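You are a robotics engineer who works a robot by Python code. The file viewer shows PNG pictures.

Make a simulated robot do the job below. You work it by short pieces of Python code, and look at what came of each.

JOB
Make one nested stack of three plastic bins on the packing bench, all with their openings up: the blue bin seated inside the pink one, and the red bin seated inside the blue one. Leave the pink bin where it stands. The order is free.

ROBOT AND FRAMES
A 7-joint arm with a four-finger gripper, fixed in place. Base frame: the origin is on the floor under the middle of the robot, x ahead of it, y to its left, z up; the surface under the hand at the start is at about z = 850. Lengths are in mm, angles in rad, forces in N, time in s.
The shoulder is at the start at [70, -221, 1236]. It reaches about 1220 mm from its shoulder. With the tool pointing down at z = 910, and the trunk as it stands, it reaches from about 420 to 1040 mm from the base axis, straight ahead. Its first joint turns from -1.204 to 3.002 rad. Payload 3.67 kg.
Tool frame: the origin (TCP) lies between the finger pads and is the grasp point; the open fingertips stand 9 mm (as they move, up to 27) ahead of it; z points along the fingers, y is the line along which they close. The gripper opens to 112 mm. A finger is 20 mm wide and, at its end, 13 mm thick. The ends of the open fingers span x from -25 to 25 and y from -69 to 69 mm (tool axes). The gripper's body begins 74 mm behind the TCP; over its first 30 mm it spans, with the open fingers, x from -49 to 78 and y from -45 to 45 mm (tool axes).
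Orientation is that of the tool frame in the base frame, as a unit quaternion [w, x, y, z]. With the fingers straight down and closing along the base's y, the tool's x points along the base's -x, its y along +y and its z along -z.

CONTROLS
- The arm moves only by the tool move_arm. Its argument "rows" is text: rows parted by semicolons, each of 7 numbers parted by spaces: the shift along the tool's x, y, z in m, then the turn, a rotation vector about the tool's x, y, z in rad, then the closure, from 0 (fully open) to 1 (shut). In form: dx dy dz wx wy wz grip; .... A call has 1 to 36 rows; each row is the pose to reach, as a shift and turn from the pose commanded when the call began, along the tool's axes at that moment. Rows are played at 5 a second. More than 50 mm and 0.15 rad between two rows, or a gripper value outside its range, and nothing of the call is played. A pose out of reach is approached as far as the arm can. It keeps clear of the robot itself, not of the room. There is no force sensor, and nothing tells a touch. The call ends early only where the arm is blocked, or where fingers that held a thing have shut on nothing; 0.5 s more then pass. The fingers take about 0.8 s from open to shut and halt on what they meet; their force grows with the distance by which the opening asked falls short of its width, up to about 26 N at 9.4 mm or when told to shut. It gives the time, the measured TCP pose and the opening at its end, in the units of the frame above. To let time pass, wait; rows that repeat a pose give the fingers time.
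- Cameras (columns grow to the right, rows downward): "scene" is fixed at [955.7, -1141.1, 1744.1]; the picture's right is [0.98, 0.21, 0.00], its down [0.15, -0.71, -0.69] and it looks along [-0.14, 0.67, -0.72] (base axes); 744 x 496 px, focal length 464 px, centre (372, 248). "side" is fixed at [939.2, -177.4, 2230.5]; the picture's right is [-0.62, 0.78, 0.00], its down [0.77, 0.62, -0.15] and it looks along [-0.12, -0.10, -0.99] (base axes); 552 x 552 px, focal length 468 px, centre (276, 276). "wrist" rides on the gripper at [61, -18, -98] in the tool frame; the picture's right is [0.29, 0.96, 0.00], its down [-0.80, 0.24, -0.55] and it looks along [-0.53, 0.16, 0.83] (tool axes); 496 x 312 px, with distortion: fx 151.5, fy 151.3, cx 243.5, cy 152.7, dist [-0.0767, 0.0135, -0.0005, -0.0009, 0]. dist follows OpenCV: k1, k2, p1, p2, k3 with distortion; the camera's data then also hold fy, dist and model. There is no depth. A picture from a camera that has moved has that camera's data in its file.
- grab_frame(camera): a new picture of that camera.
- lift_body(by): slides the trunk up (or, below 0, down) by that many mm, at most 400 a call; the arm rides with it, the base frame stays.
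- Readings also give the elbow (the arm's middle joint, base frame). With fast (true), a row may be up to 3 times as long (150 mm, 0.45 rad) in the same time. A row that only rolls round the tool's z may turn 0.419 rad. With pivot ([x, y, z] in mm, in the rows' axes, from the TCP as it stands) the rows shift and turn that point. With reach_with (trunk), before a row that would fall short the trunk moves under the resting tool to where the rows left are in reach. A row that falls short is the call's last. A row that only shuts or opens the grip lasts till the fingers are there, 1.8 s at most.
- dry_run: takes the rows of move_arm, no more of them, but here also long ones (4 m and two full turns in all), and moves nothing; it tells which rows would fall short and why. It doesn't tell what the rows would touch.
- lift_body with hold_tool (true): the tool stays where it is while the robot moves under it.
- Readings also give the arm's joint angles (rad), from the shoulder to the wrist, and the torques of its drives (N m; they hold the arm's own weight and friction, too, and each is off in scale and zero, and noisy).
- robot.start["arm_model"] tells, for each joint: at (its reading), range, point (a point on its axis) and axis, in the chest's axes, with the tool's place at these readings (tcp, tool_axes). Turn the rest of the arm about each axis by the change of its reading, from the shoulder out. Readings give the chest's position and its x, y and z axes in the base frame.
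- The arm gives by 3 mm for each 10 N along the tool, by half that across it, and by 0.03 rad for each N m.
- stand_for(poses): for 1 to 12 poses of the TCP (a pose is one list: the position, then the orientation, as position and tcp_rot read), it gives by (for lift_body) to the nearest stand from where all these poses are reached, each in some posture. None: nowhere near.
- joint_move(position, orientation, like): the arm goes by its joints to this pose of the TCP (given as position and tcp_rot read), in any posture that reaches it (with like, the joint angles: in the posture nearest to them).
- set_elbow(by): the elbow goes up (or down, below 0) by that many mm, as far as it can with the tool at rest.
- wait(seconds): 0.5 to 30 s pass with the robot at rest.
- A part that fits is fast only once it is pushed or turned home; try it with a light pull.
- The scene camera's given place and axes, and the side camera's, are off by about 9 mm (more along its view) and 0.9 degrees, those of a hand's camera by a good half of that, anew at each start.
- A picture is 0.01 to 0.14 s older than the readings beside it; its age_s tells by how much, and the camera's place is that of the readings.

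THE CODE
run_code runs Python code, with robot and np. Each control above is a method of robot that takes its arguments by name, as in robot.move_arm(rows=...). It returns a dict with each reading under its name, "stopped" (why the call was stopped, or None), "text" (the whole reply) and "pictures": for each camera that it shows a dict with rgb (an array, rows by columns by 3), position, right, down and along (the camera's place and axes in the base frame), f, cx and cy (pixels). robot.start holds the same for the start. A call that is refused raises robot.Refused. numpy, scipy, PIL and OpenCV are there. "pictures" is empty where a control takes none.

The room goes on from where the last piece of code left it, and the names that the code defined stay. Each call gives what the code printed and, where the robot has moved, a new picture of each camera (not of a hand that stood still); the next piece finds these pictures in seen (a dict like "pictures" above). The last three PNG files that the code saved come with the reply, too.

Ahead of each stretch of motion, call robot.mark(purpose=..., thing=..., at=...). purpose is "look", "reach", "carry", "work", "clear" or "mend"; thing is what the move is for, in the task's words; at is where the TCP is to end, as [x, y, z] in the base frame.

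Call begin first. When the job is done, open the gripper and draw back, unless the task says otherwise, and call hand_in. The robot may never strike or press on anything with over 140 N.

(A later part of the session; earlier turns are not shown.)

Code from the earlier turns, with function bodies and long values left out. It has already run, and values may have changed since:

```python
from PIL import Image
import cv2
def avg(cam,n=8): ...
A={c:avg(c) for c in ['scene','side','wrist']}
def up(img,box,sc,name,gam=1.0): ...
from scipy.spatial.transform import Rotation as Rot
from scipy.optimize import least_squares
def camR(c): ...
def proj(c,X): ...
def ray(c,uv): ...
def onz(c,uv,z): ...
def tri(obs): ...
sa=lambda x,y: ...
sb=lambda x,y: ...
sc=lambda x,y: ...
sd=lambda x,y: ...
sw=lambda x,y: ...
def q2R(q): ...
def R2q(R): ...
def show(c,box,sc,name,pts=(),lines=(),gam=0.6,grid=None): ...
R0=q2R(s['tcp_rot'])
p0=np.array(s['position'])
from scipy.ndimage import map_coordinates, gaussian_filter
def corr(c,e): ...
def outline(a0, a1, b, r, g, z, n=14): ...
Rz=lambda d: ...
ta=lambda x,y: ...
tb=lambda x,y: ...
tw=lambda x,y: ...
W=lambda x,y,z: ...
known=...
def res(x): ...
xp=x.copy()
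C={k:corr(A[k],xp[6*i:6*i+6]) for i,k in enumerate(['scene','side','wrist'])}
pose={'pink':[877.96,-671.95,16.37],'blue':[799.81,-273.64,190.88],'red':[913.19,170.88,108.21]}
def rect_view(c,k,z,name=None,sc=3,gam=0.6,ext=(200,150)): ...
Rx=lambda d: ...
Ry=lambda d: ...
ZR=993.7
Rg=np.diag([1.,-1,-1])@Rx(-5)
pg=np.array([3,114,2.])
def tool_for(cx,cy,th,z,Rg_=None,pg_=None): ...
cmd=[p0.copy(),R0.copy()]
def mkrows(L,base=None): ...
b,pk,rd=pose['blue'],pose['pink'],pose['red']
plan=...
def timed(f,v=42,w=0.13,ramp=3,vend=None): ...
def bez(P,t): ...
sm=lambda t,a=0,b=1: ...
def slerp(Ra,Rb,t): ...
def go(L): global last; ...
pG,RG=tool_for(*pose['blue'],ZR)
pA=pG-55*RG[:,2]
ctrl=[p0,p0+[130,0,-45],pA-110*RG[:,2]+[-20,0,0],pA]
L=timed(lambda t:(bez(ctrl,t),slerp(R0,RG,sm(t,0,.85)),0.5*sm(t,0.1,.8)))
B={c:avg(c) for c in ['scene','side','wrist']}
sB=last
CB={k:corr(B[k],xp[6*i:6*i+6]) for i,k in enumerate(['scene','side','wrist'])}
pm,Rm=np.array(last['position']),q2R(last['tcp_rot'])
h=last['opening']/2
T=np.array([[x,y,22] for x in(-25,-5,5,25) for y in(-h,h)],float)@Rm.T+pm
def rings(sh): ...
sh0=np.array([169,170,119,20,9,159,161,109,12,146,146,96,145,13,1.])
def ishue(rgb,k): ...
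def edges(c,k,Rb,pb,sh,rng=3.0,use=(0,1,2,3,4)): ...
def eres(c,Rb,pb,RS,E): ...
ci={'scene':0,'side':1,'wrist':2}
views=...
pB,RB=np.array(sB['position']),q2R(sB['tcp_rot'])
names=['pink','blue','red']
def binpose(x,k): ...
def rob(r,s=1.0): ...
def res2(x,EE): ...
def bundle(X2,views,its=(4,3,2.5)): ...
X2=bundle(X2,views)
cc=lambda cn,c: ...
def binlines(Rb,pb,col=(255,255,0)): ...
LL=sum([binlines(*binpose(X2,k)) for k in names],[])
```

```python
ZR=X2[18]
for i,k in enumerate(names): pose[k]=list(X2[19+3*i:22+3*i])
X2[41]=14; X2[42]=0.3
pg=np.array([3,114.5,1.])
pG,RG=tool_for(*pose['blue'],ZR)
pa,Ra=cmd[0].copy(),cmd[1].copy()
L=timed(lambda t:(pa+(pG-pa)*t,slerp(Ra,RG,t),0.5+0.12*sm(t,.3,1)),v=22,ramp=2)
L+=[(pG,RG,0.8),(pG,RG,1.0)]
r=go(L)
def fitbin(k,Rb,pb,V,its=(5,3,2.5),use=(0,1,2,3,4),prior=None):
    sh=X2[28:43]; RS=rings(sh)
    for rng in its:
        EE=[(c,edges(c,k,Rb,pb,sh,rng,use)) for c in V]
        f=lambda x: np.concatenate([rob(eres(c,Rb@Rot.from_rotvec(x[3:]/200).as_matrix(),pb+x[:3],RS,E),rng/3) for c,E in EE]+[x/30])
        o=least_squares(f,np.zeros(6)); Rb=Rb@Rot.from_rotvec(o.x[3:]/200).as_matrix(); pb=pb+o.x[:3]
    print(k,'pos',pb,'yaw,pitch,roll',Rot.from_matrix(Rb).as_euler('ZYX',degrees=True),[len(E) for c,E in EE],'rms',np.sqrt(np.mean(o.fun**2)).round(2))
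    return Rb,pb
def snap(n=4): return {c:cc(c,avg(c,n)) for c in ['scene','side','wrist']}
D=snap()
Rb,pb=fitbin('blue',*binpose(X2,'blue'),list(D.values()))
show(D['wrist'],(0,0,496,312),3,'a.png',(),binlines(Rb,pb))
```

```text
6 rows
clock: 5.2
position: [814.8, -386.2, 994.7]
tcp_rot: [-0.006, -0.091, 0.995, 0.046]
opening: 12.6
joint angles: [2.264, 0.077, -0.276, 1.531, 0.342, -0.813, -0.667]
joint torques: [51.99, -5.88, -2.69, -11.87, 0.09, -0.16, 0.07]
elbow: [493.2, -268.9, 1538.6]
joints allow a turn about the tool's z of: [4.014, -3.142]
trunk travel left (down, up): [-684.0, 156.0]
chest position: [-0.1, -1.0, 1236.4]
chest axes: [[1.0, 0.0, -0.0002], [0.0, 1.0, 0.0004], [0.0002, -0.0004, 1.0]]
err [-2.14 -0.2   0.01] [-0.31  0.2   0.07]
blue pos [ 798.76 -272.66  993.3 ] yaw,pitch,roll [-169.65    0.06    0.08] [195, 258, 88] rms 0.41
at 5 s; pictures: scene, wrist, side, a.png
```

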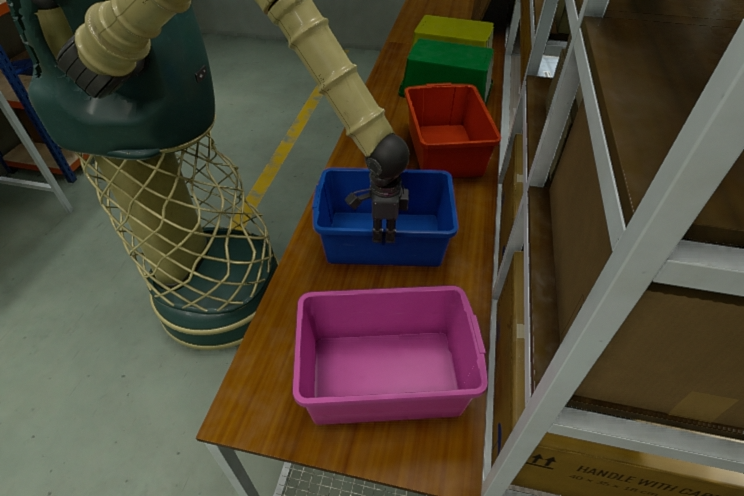

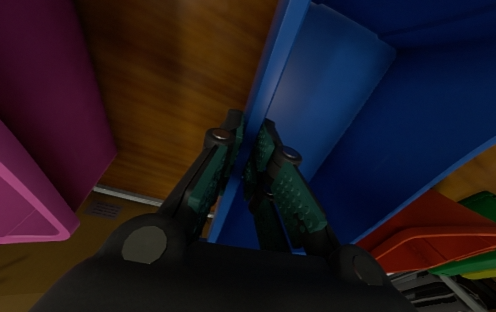

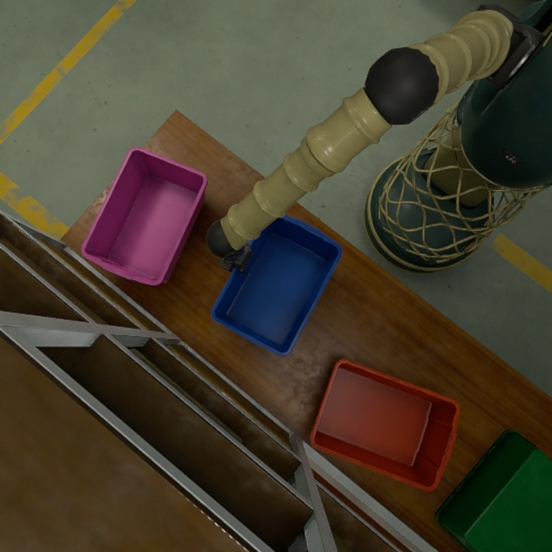

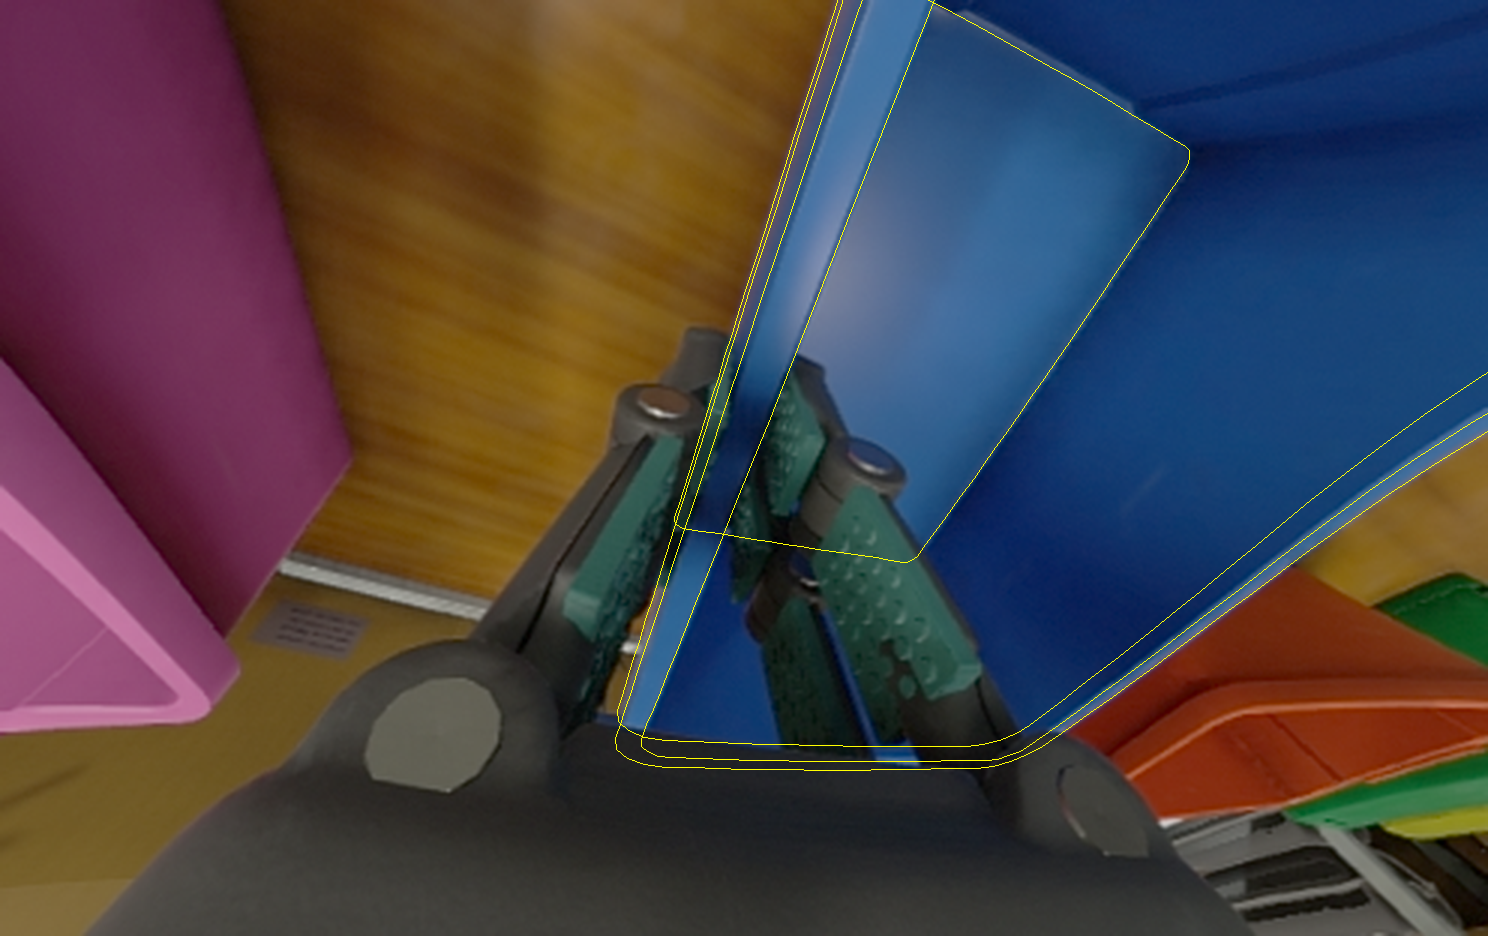

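```python
def meas(): return np.array(last['position']),q2R(last['tcp_rot'])
pm,Rm=meas(); inh=(Rm.T@Rb,Rm.T@(pb-pm)); inh0=inh
pF,RF=tool_for(*pose['pink'],ZR+25)
robot.mark(purpose='carry',thing='blue bin',at=pF.tolist())
pa,Ra=cmd[0].copy(),cmd[1].copy()
L=timed(lambda t:(pa+np.array([0,0,90.])*t,Ra,1.0),v=28,ramp=3)
r=go(L)
D=snap(); pm,Rm=meas()
Rb,pb=fitbin('blue',Rm@inh[0],pm+Rm@inh[1],list(D.values()),its=(12,8,5,3,2.5))
show(D['wrist'],(0,0,496,312),3,'a.png',(),binlines(Rb,pb))
show(D['scene'],(280,80,500,300),4,'b.png',(),binlines(Rb,pb))
```

```text
6 rows
clock: 7.0
position: [815.3, -386.8, 1083.3]
tcp_rot: [-0.005, -0.09, 0.995, 0.044]
opening: 0.0
joint angles: [2.37, 0.047, -0.311, 1.522, 0.326, -0.932, -0.646]
joint torques: [49.44, -5.57, -2.4, -13.6, 0.12, -0.09, 0.14]
elbow: [459.8, -256.7, 1585.0]
joints allow a turn about the tool's z of: [3.491, -3.142]
trunk travel left (down, up): [-684.0, 156.0]
chest position: [-0.1, -1.1, 1236.6]
chest axes: [[1.0, 0.0, -0.0002], [0.0, 1.0, 0.0005], [0.0002, -0.0005, 1.0]]
stopped in row 6: the held thing left the tool; the commanded pose is now the measured one
STOPPED stopped in row 6: the held thing left the tool; the commanded pose is now the measured one
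err [-1.64 -0.8  -1.39] [-0.07  0.1   0.18]
blue pos [ 782.13 -244.1   997.41] yaw,pitch,roll [-171.51    0.08   -1.05] [183, 284, 91] rms 0.61
at 7 s; pictures: scene, wrist, side, a.png, b.png
```

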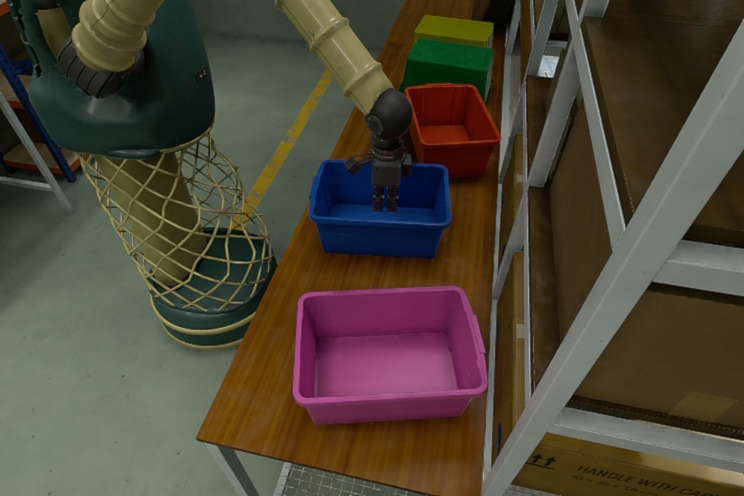

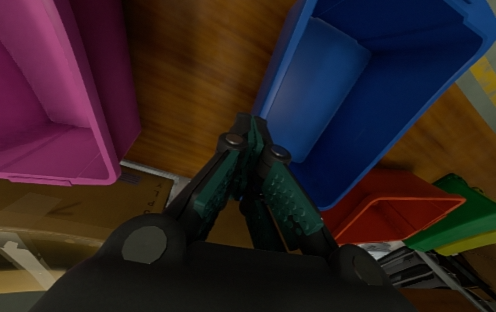

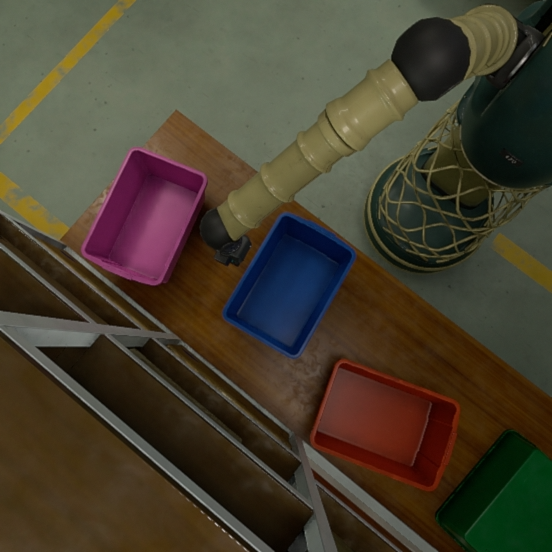

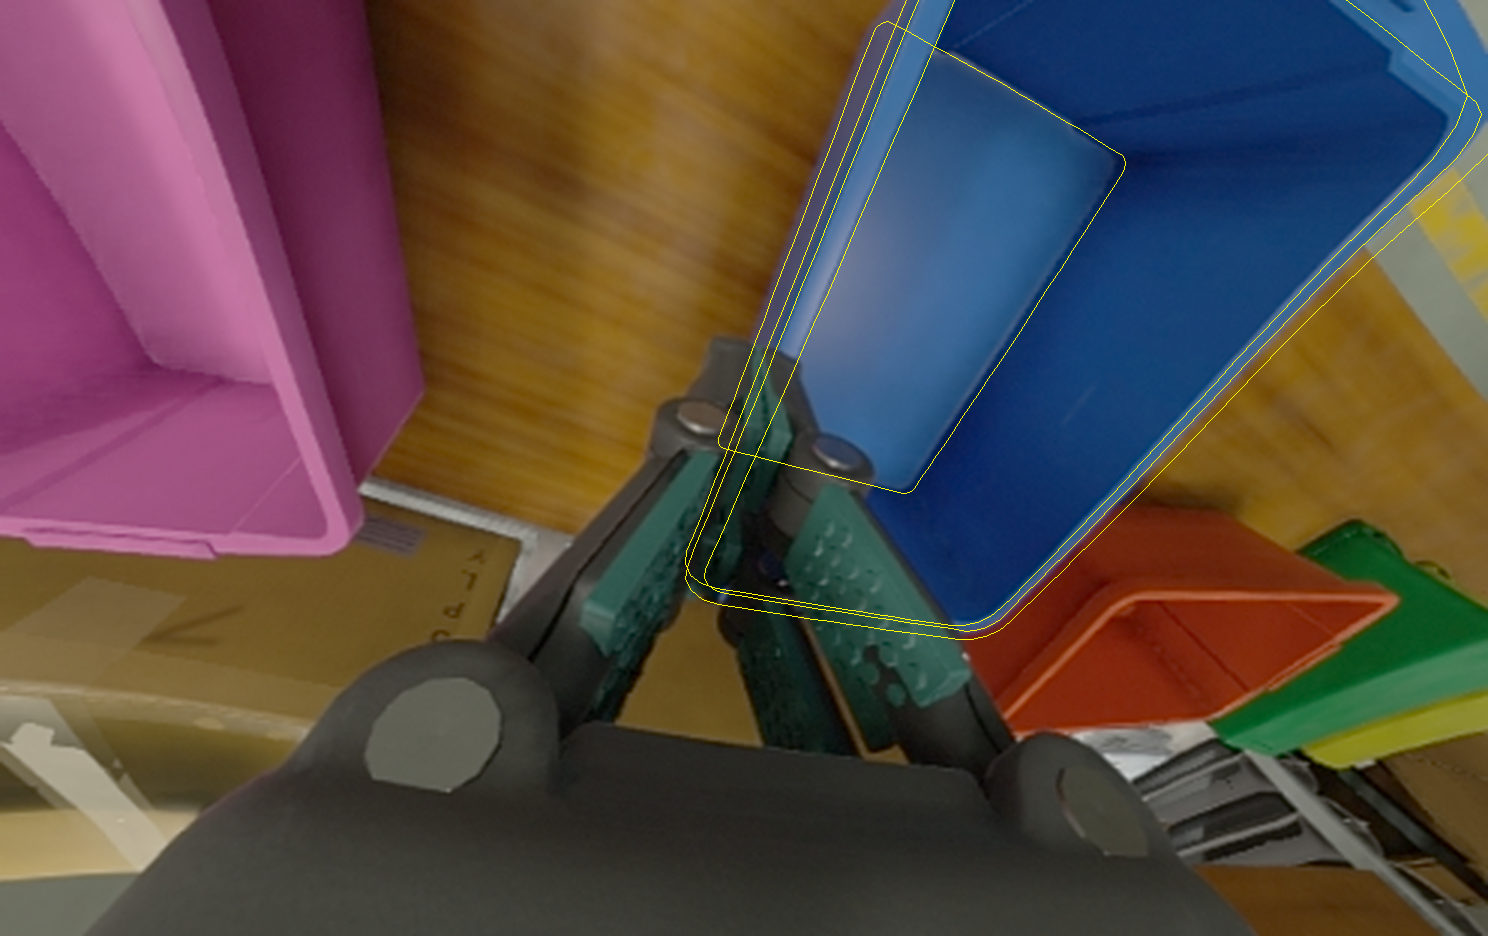

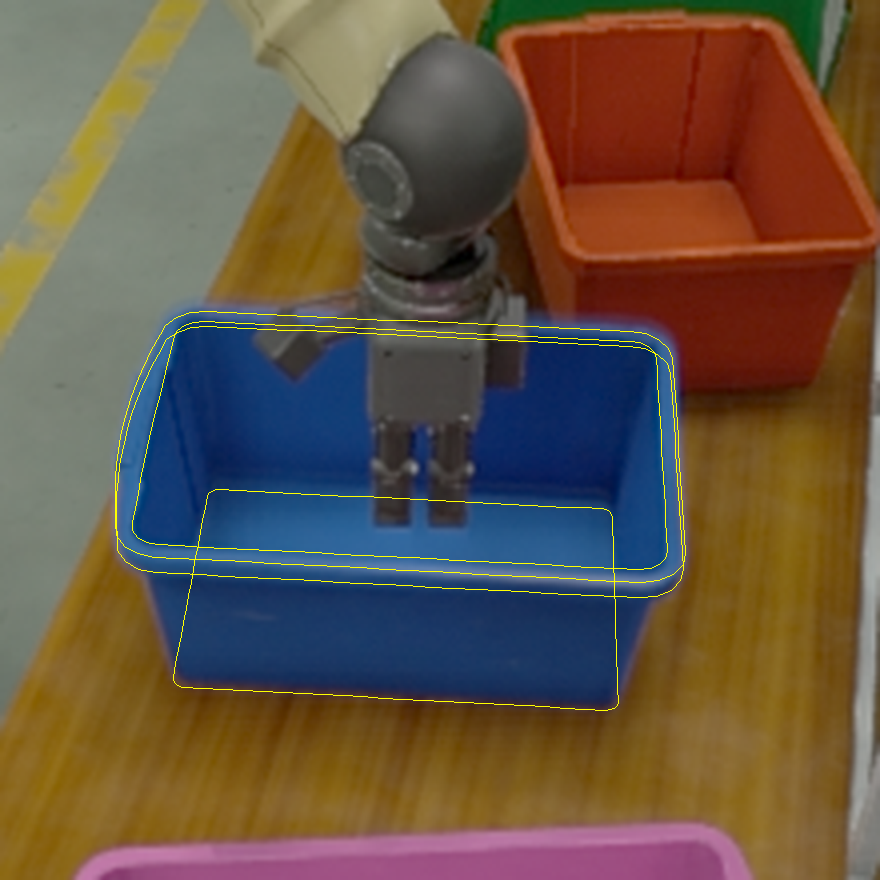

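```python
Rb,pb=fitbin('blue',Rz(188.5),np.array([782,-243,ZR]),list(D.values()),its=(4,3,2.5,2.5))
def toolplane(c,pm,Rm,x,sc=9):
    y,z=np.meshgrid(np.arange(-60*sc,60*sc)/sc,np.arange(-80*sc,40*sc)/sc)
    X=np.c_[np.full(y.size,x),y.ravel(),z.ravel()]@Rm.T+pm
    uv=(proj(c,X)-0.5).astype(np.float32).reshape(*y.shape,2)
    img=(255*(np.clip(c['rgb'],0,255)/255.)**0.5).astype(np.uint8)
    o=cv2.remap(img,uv[...,0],uv[...,1],cv2.INTER_LANCZOS4)
    for a in range(-60,60,10):
        for b in range(-80,40,10):
            cv2.circle(o,((a+60)*sc,(b+80)*sc),3 if a==0 or b==0 else 1,(255,255,0),-1)
    return o
Image.fromarray(toolplane(D['wrist'],pm,Rm,25)).save('a.png')
Image.fromarray(toolplane(cc('wrist',B['wrist']),pB,RB,25)).save('b.png')
show(D['wrist'],(0,0,170,200),6,'c.png',(),binlines(*binpose(X2,'pink')))
D1=D; s1=last
```

```text
blue pos [ 781.81 -243.81  992.72] yaw,pitch,roll [-171.47    0.     -0.09] [153, 263, 132] rms 0.5
at 7 s; pictures: a.png, b.png, c.png
```

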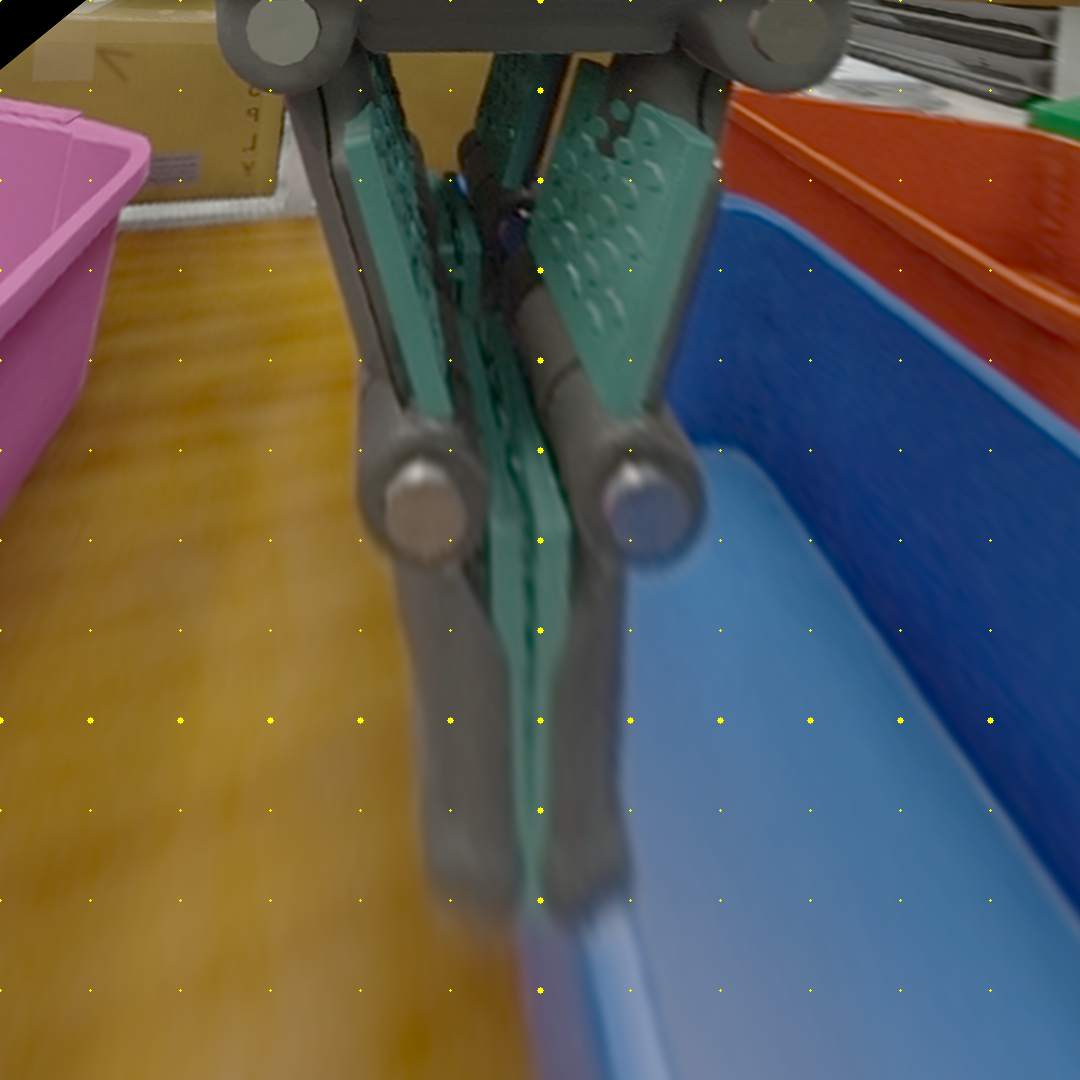

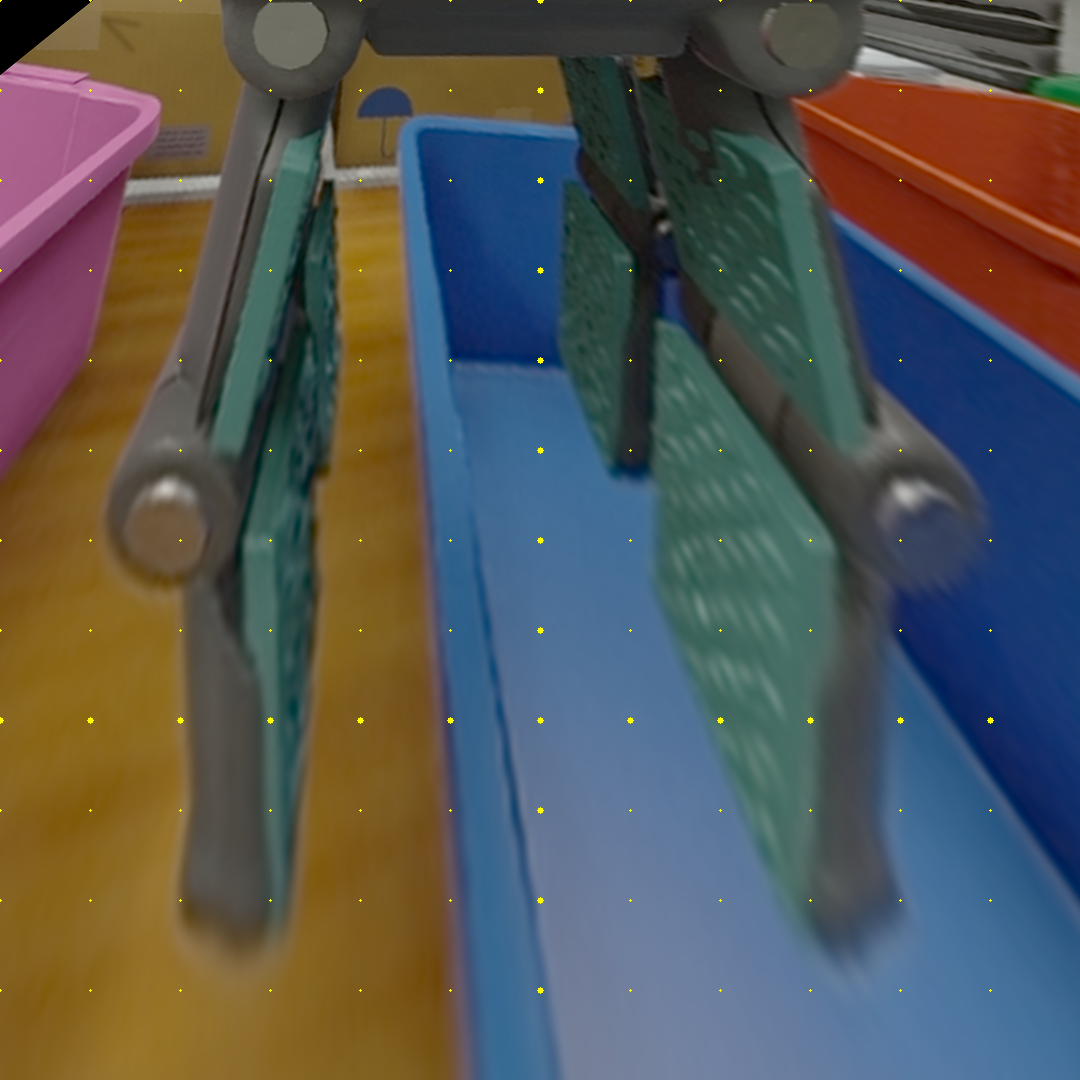

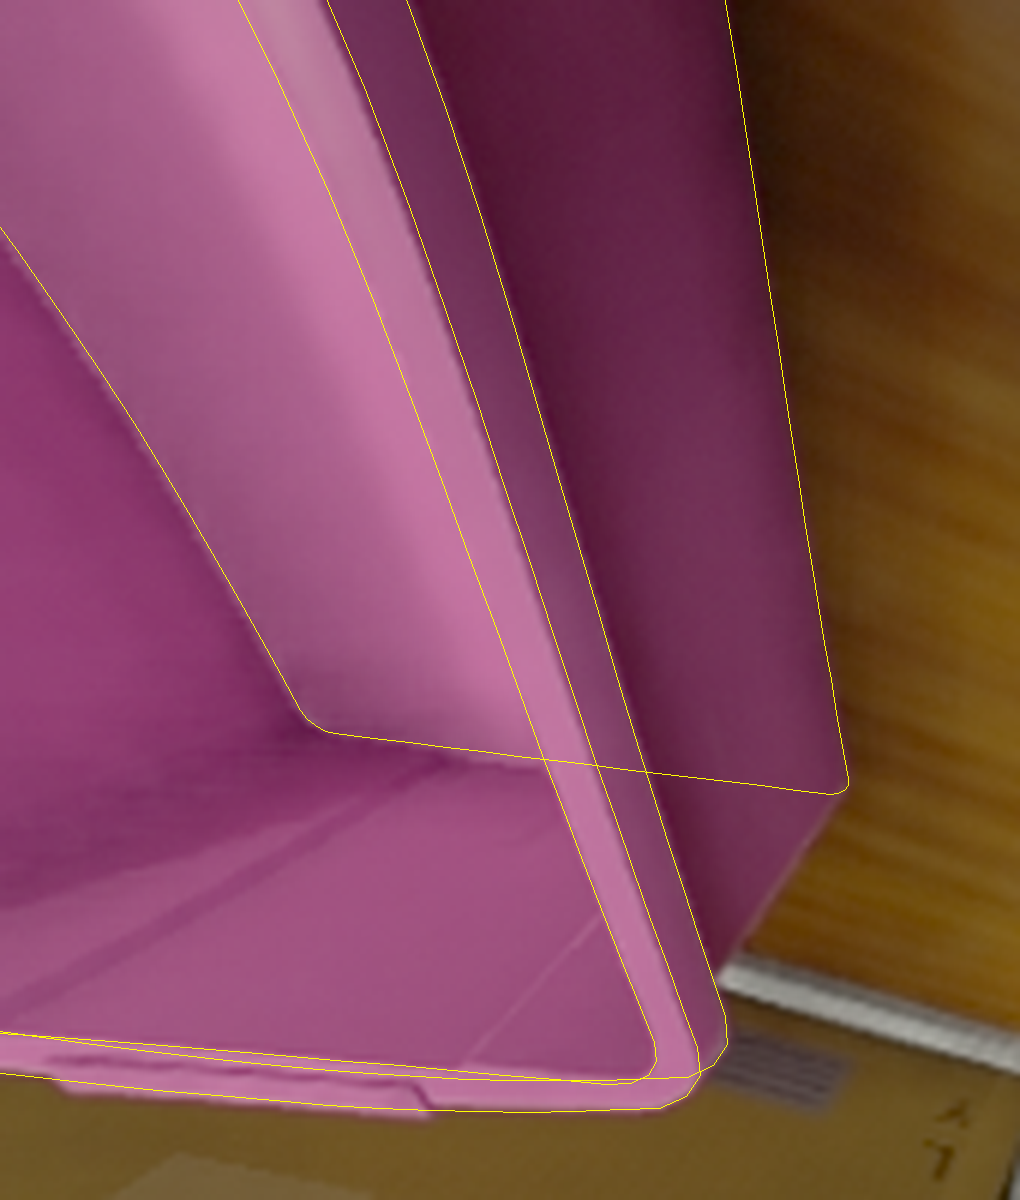

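```python
pose['blue']=[781.8,-243.8,188.53]
Rg=np.diag([1.,-1,-1])@Rx(-10); pg=np.array([3,107.,-43.5])
pG,RG=tool_for(*pose['blue'],ZR)
pa,Ra=cmd[0].copy(),cmd[1].copy()
ctrl=[pa,pG-122*RG[:,2],pG-90*RG[:,2],pG]
L=timed(lambda t:(bez(ctrl,t),slerp(Ra,RG,sm(t,0,.7)),0.55),v=22,ramp=3)
L+=[(pG,RG,0.8),(pG,RG,1.0)]
for p,R,g in L: print(Rz(188.53).T@(p+22*R[:,2]-[781.8,-243.8,ZR]),g)
robot.mark(purpose='mend',thing='blue bin',at=pG.tolist())
r=go(L)
D=snap(); pm,Rm=meas()
Rb,pb=fitbin('blue',Rz(188.53),np.array([781.8,-243.8,ZR]),list(D.values()))
show(D['wrist'],(0,0,496,312),3,'a.png',(),binlines(Rb,pb))
Image.fromarray(toolplane(D['wrist'],pm,Rm,25)).save('b.png')
show(D['scene'],(300,120,480,280),6,'c.png')
```

```text
[ -8.14 139.73  63.72] 0.55
[ -2.88 131.68  52.95] 0.55
[  0.8  123.42  33.38] 0.55
[  2.21 117.83  12.72] 0.55
[  2.76 113.47  -8.25] 0.55
[  2.95 109.55 -29.31] 0.55
[  3.   106.16 -48.29] 0.55
[  3.   104.05 -60.24] 0.55
[  3.   103.18 -65.17] 0.55
[  3.   103.18 -65.17] 0.8
[  3.   103.18 -65.17] 1.0
11 rows
clock: 11.2
position: [795.6, -349.1, 951.7]
tcp_rot: [-0.007, -0.075, 0.994, 0.082]
opening: 2.3
joint angles: [2.239, 0.094, -0.22, 1.595, 0.398, -0.749, -0.672]
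joint torques: [53.14, -5.95, -1.08, -11.16, 0.35, -0.41, 0.1]
elbow: [495.3, -278.7, 1526.0]
joints allow a turn about the tool's z of: [4.014, -3.316]
trunk travel left (down, up): [-684.0, 156.0]
chest position: [0.1, 0.3, 1235.0]
chest axes: [[1.0, 0.0, -0.0004], [0.0, 1.0, 0.0005], [0.0004, -0.0005, 1.0]]
err [0.9  0.96 1.51] [ 0.56  0.11 -0.09]
blue pos [ 781.33 -246.38  998.7 ] yaw,pitch,roll [-171.56    0.15   -2.73] [176, 252, 57] rms 0.41
at 11 s; pictures: scene, wrist, side, a.png, b.png, c.png
```

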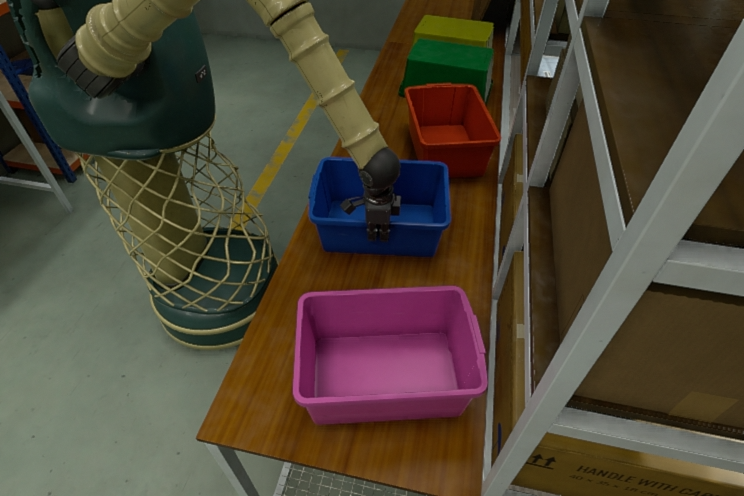

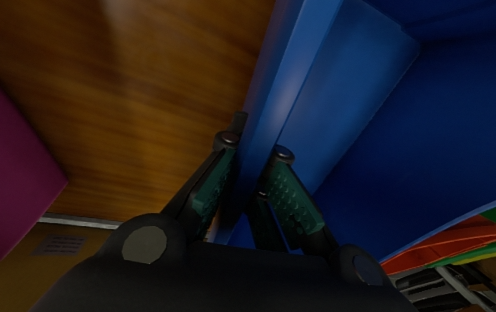

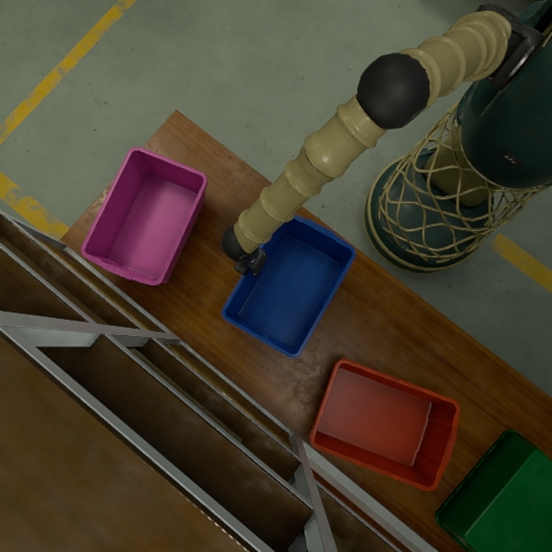

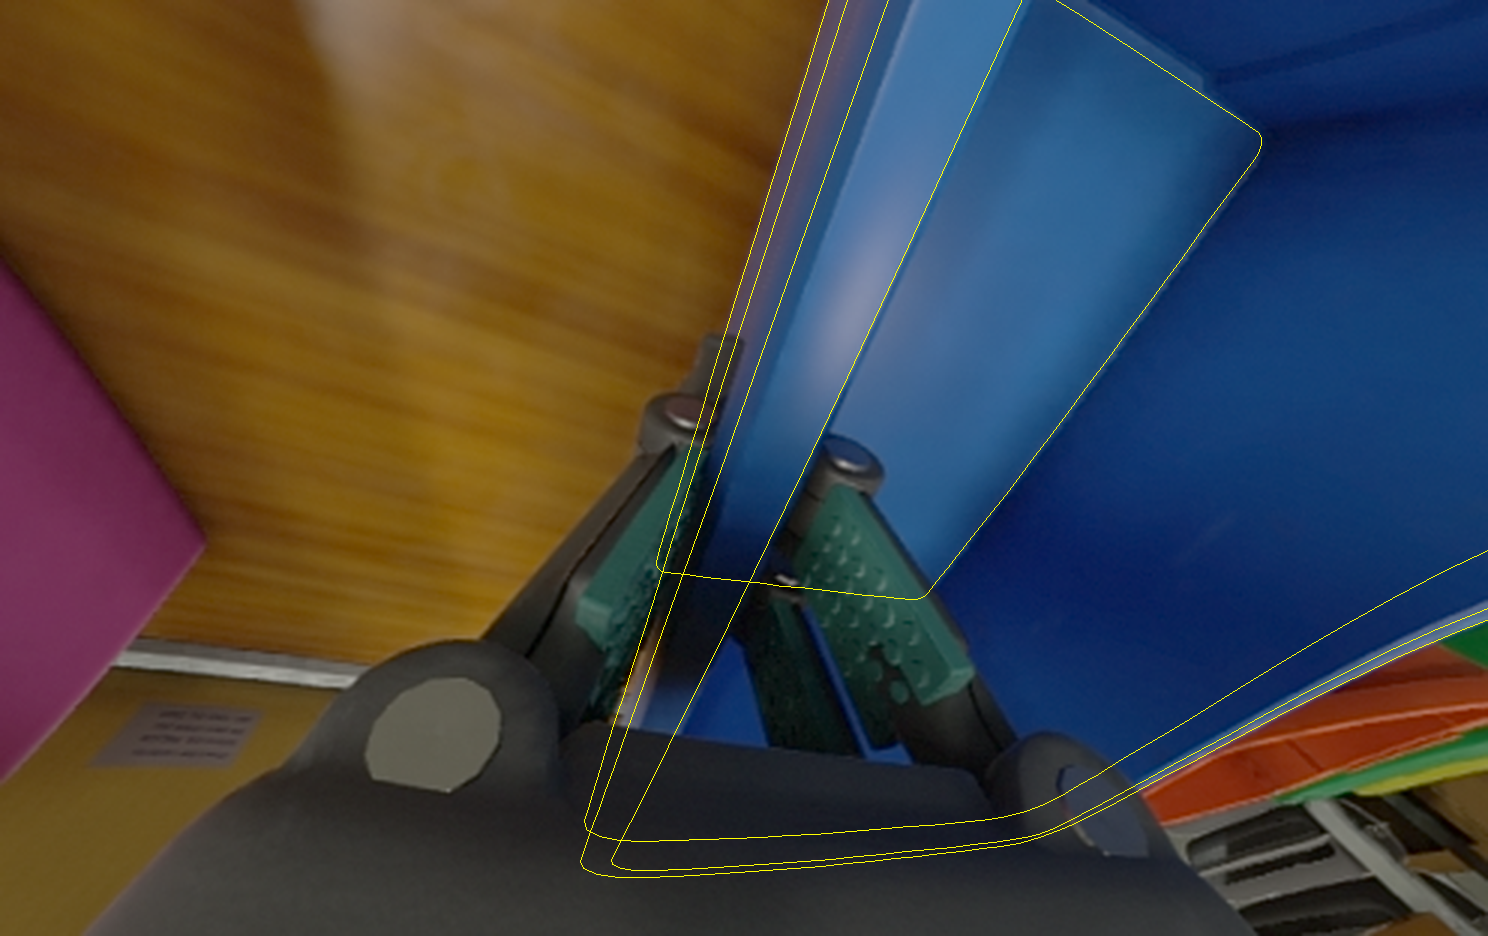

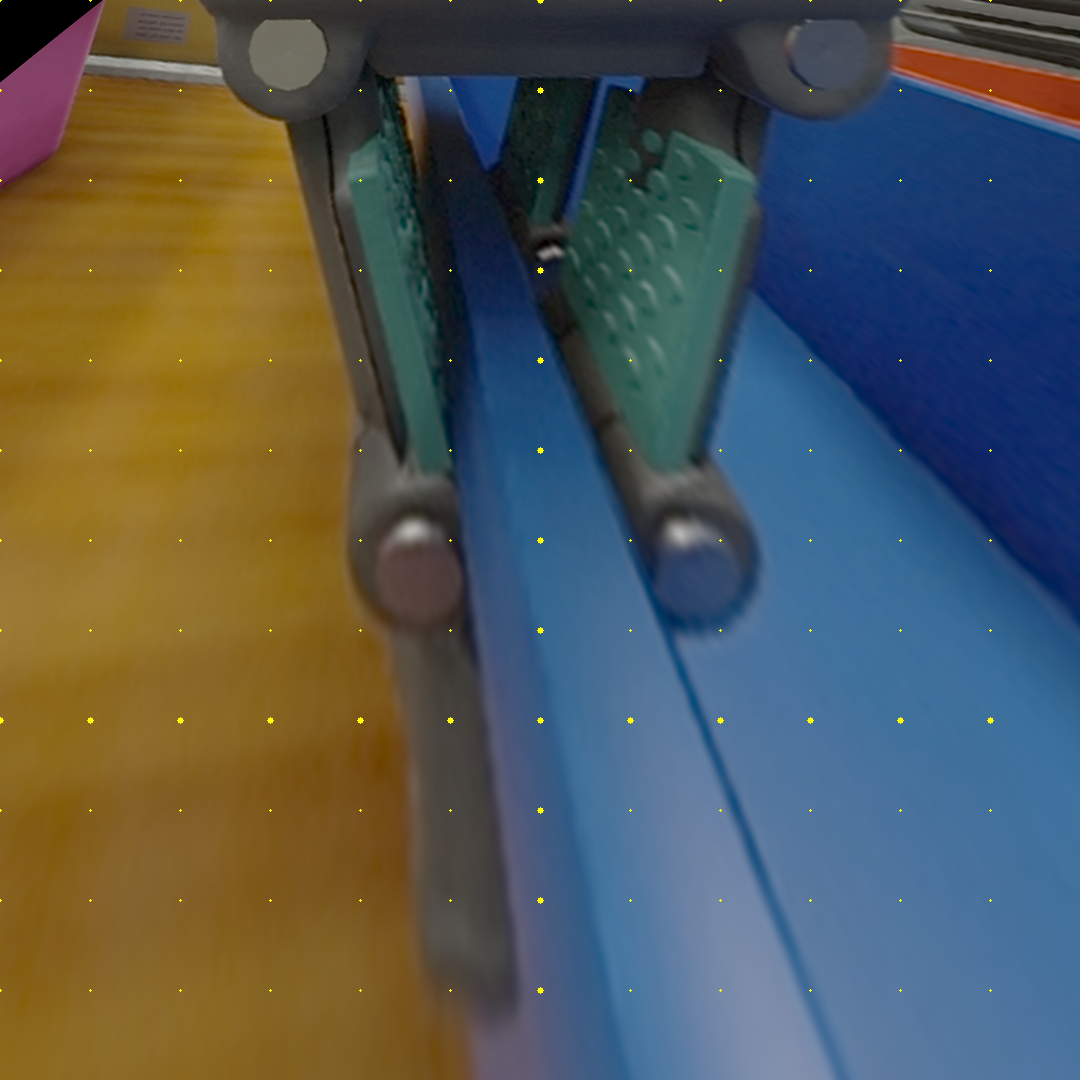

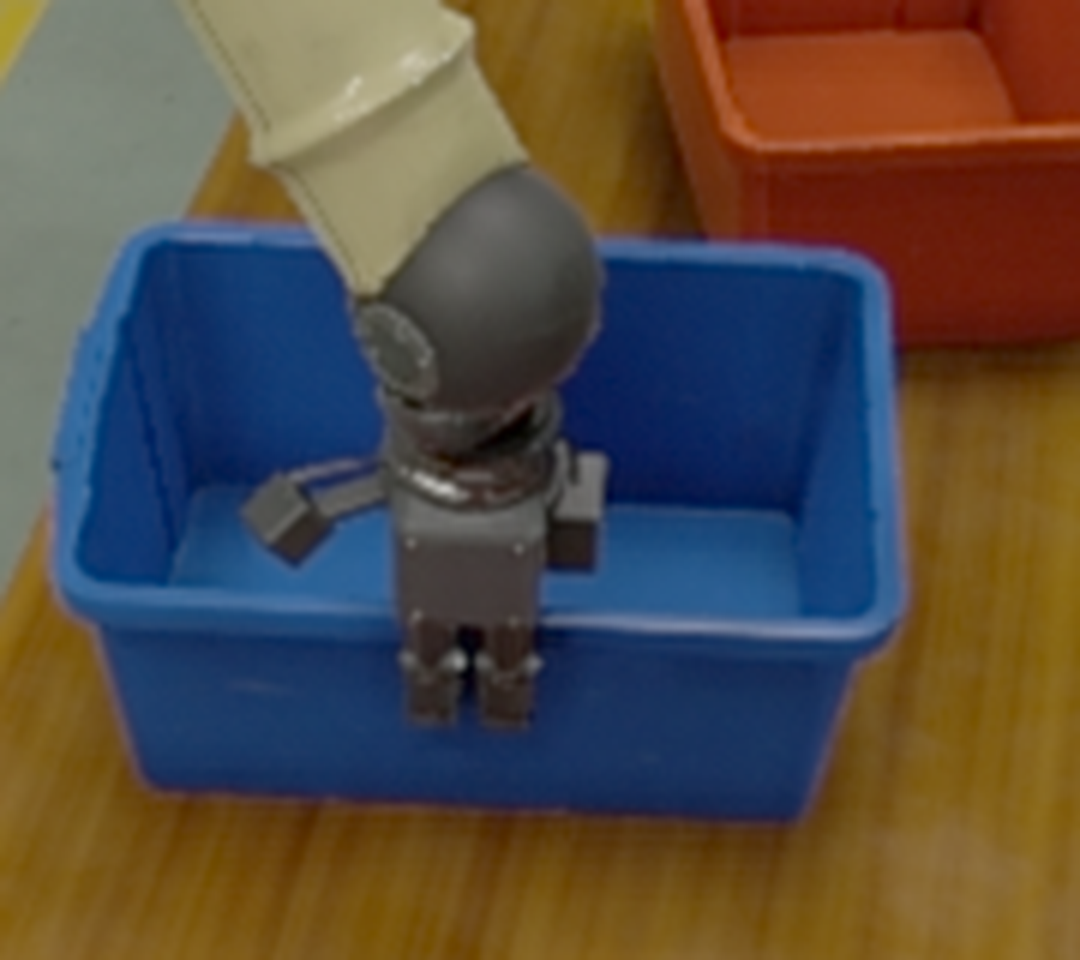

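```python
inh=(Rm.T@Rb,Rm.T@(pb-pm)); inh0=inh
print(inh[1],Rot.from_matrix(np.diag([1.,-1,-1])@inh[0].T).as_rotvec(degrees=True),-inh[0].T@inh[1])
Rg=np.diag([1.,-1,-1])@Rx(-7.3)
pF,RF=tool_for(*pose['pink'],ZR+68)
robot.mark(purpose='carry',thing='blue bin',at=pF.tolist())
pa,Ra=cmd[0].copy(),cmd[1].copy()
Re=Rz(188.53)@Rg
L=timed(lambda t:(pa+np.array([0,0,55.])*t,slerp(Ra,Re,t),1.0),v=18,ramp=2)
r=go(L)
def held(k,its=(8,5,3,2.5)):
    global D,pm,Rm,Rb,pb,inh
    D=snap(); pm,Rm=meas()
    Rb,pb=fitbin(k,Rm@inh[0],pm+Rm@inh[1],list(D.values()),its=its)
    inh=(Rm.T@Rb,Rm.T@(pb-pm))
    print('tool in bin',Rot.from_matrix(np.diag([1.,-1,-1])@inh[0].T).as_rotvec(degrees=True),-inh[0].T@inh[1])
held('blue')
show(D['wrist'],(0,0,496,312),3,'a.png',(),binlines(Rb,pb))
```

```text
[ -1.24 110.   -29.36] [-6.71  0.26 -0.17] [  1.07 105.82 -42.  ]
5 rows
clock: 12.7
position: [794.8, -348.9, 1006.6]
tcp_rot: [-0.006, -0.075, 0.995, 0.065]
opening: 2.3
joint angles: [2.318, 0.058, -0.246, 1.609, 0.372, -0.799, -0.635]
joint torques: [51.54, -5.41, -2.24, -12.31, 0.3, -0.32, 0.14]
elbow: [474.5, -262.1, 1559.8]
joints allow a turn about the tool's z of: [2.967, -3.316]
trunk travel left (down, up): [-684.0, 156.0]
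chest position: [0.1, 0.3, 1235.0]
chest axes: [[1.0, 0.0, -0.0004], [0.0, 1.0, 0.0005], [0.0004, -0.0005, 1.0]]
err [0.1  1.16 1.41] [-0.18  0.14 -0.08]
blue pos [ 781.37 -246.21 1051.13] yaw,pitch,roll [-171.39    0.32   -0.93] [180, 247, 60] rms 0.44
tool in bin [-6.55  0.45  0.01] [  2.33 104.26 -42.82]
at 13 s; pictures: scene, wrist, side, a.png
```

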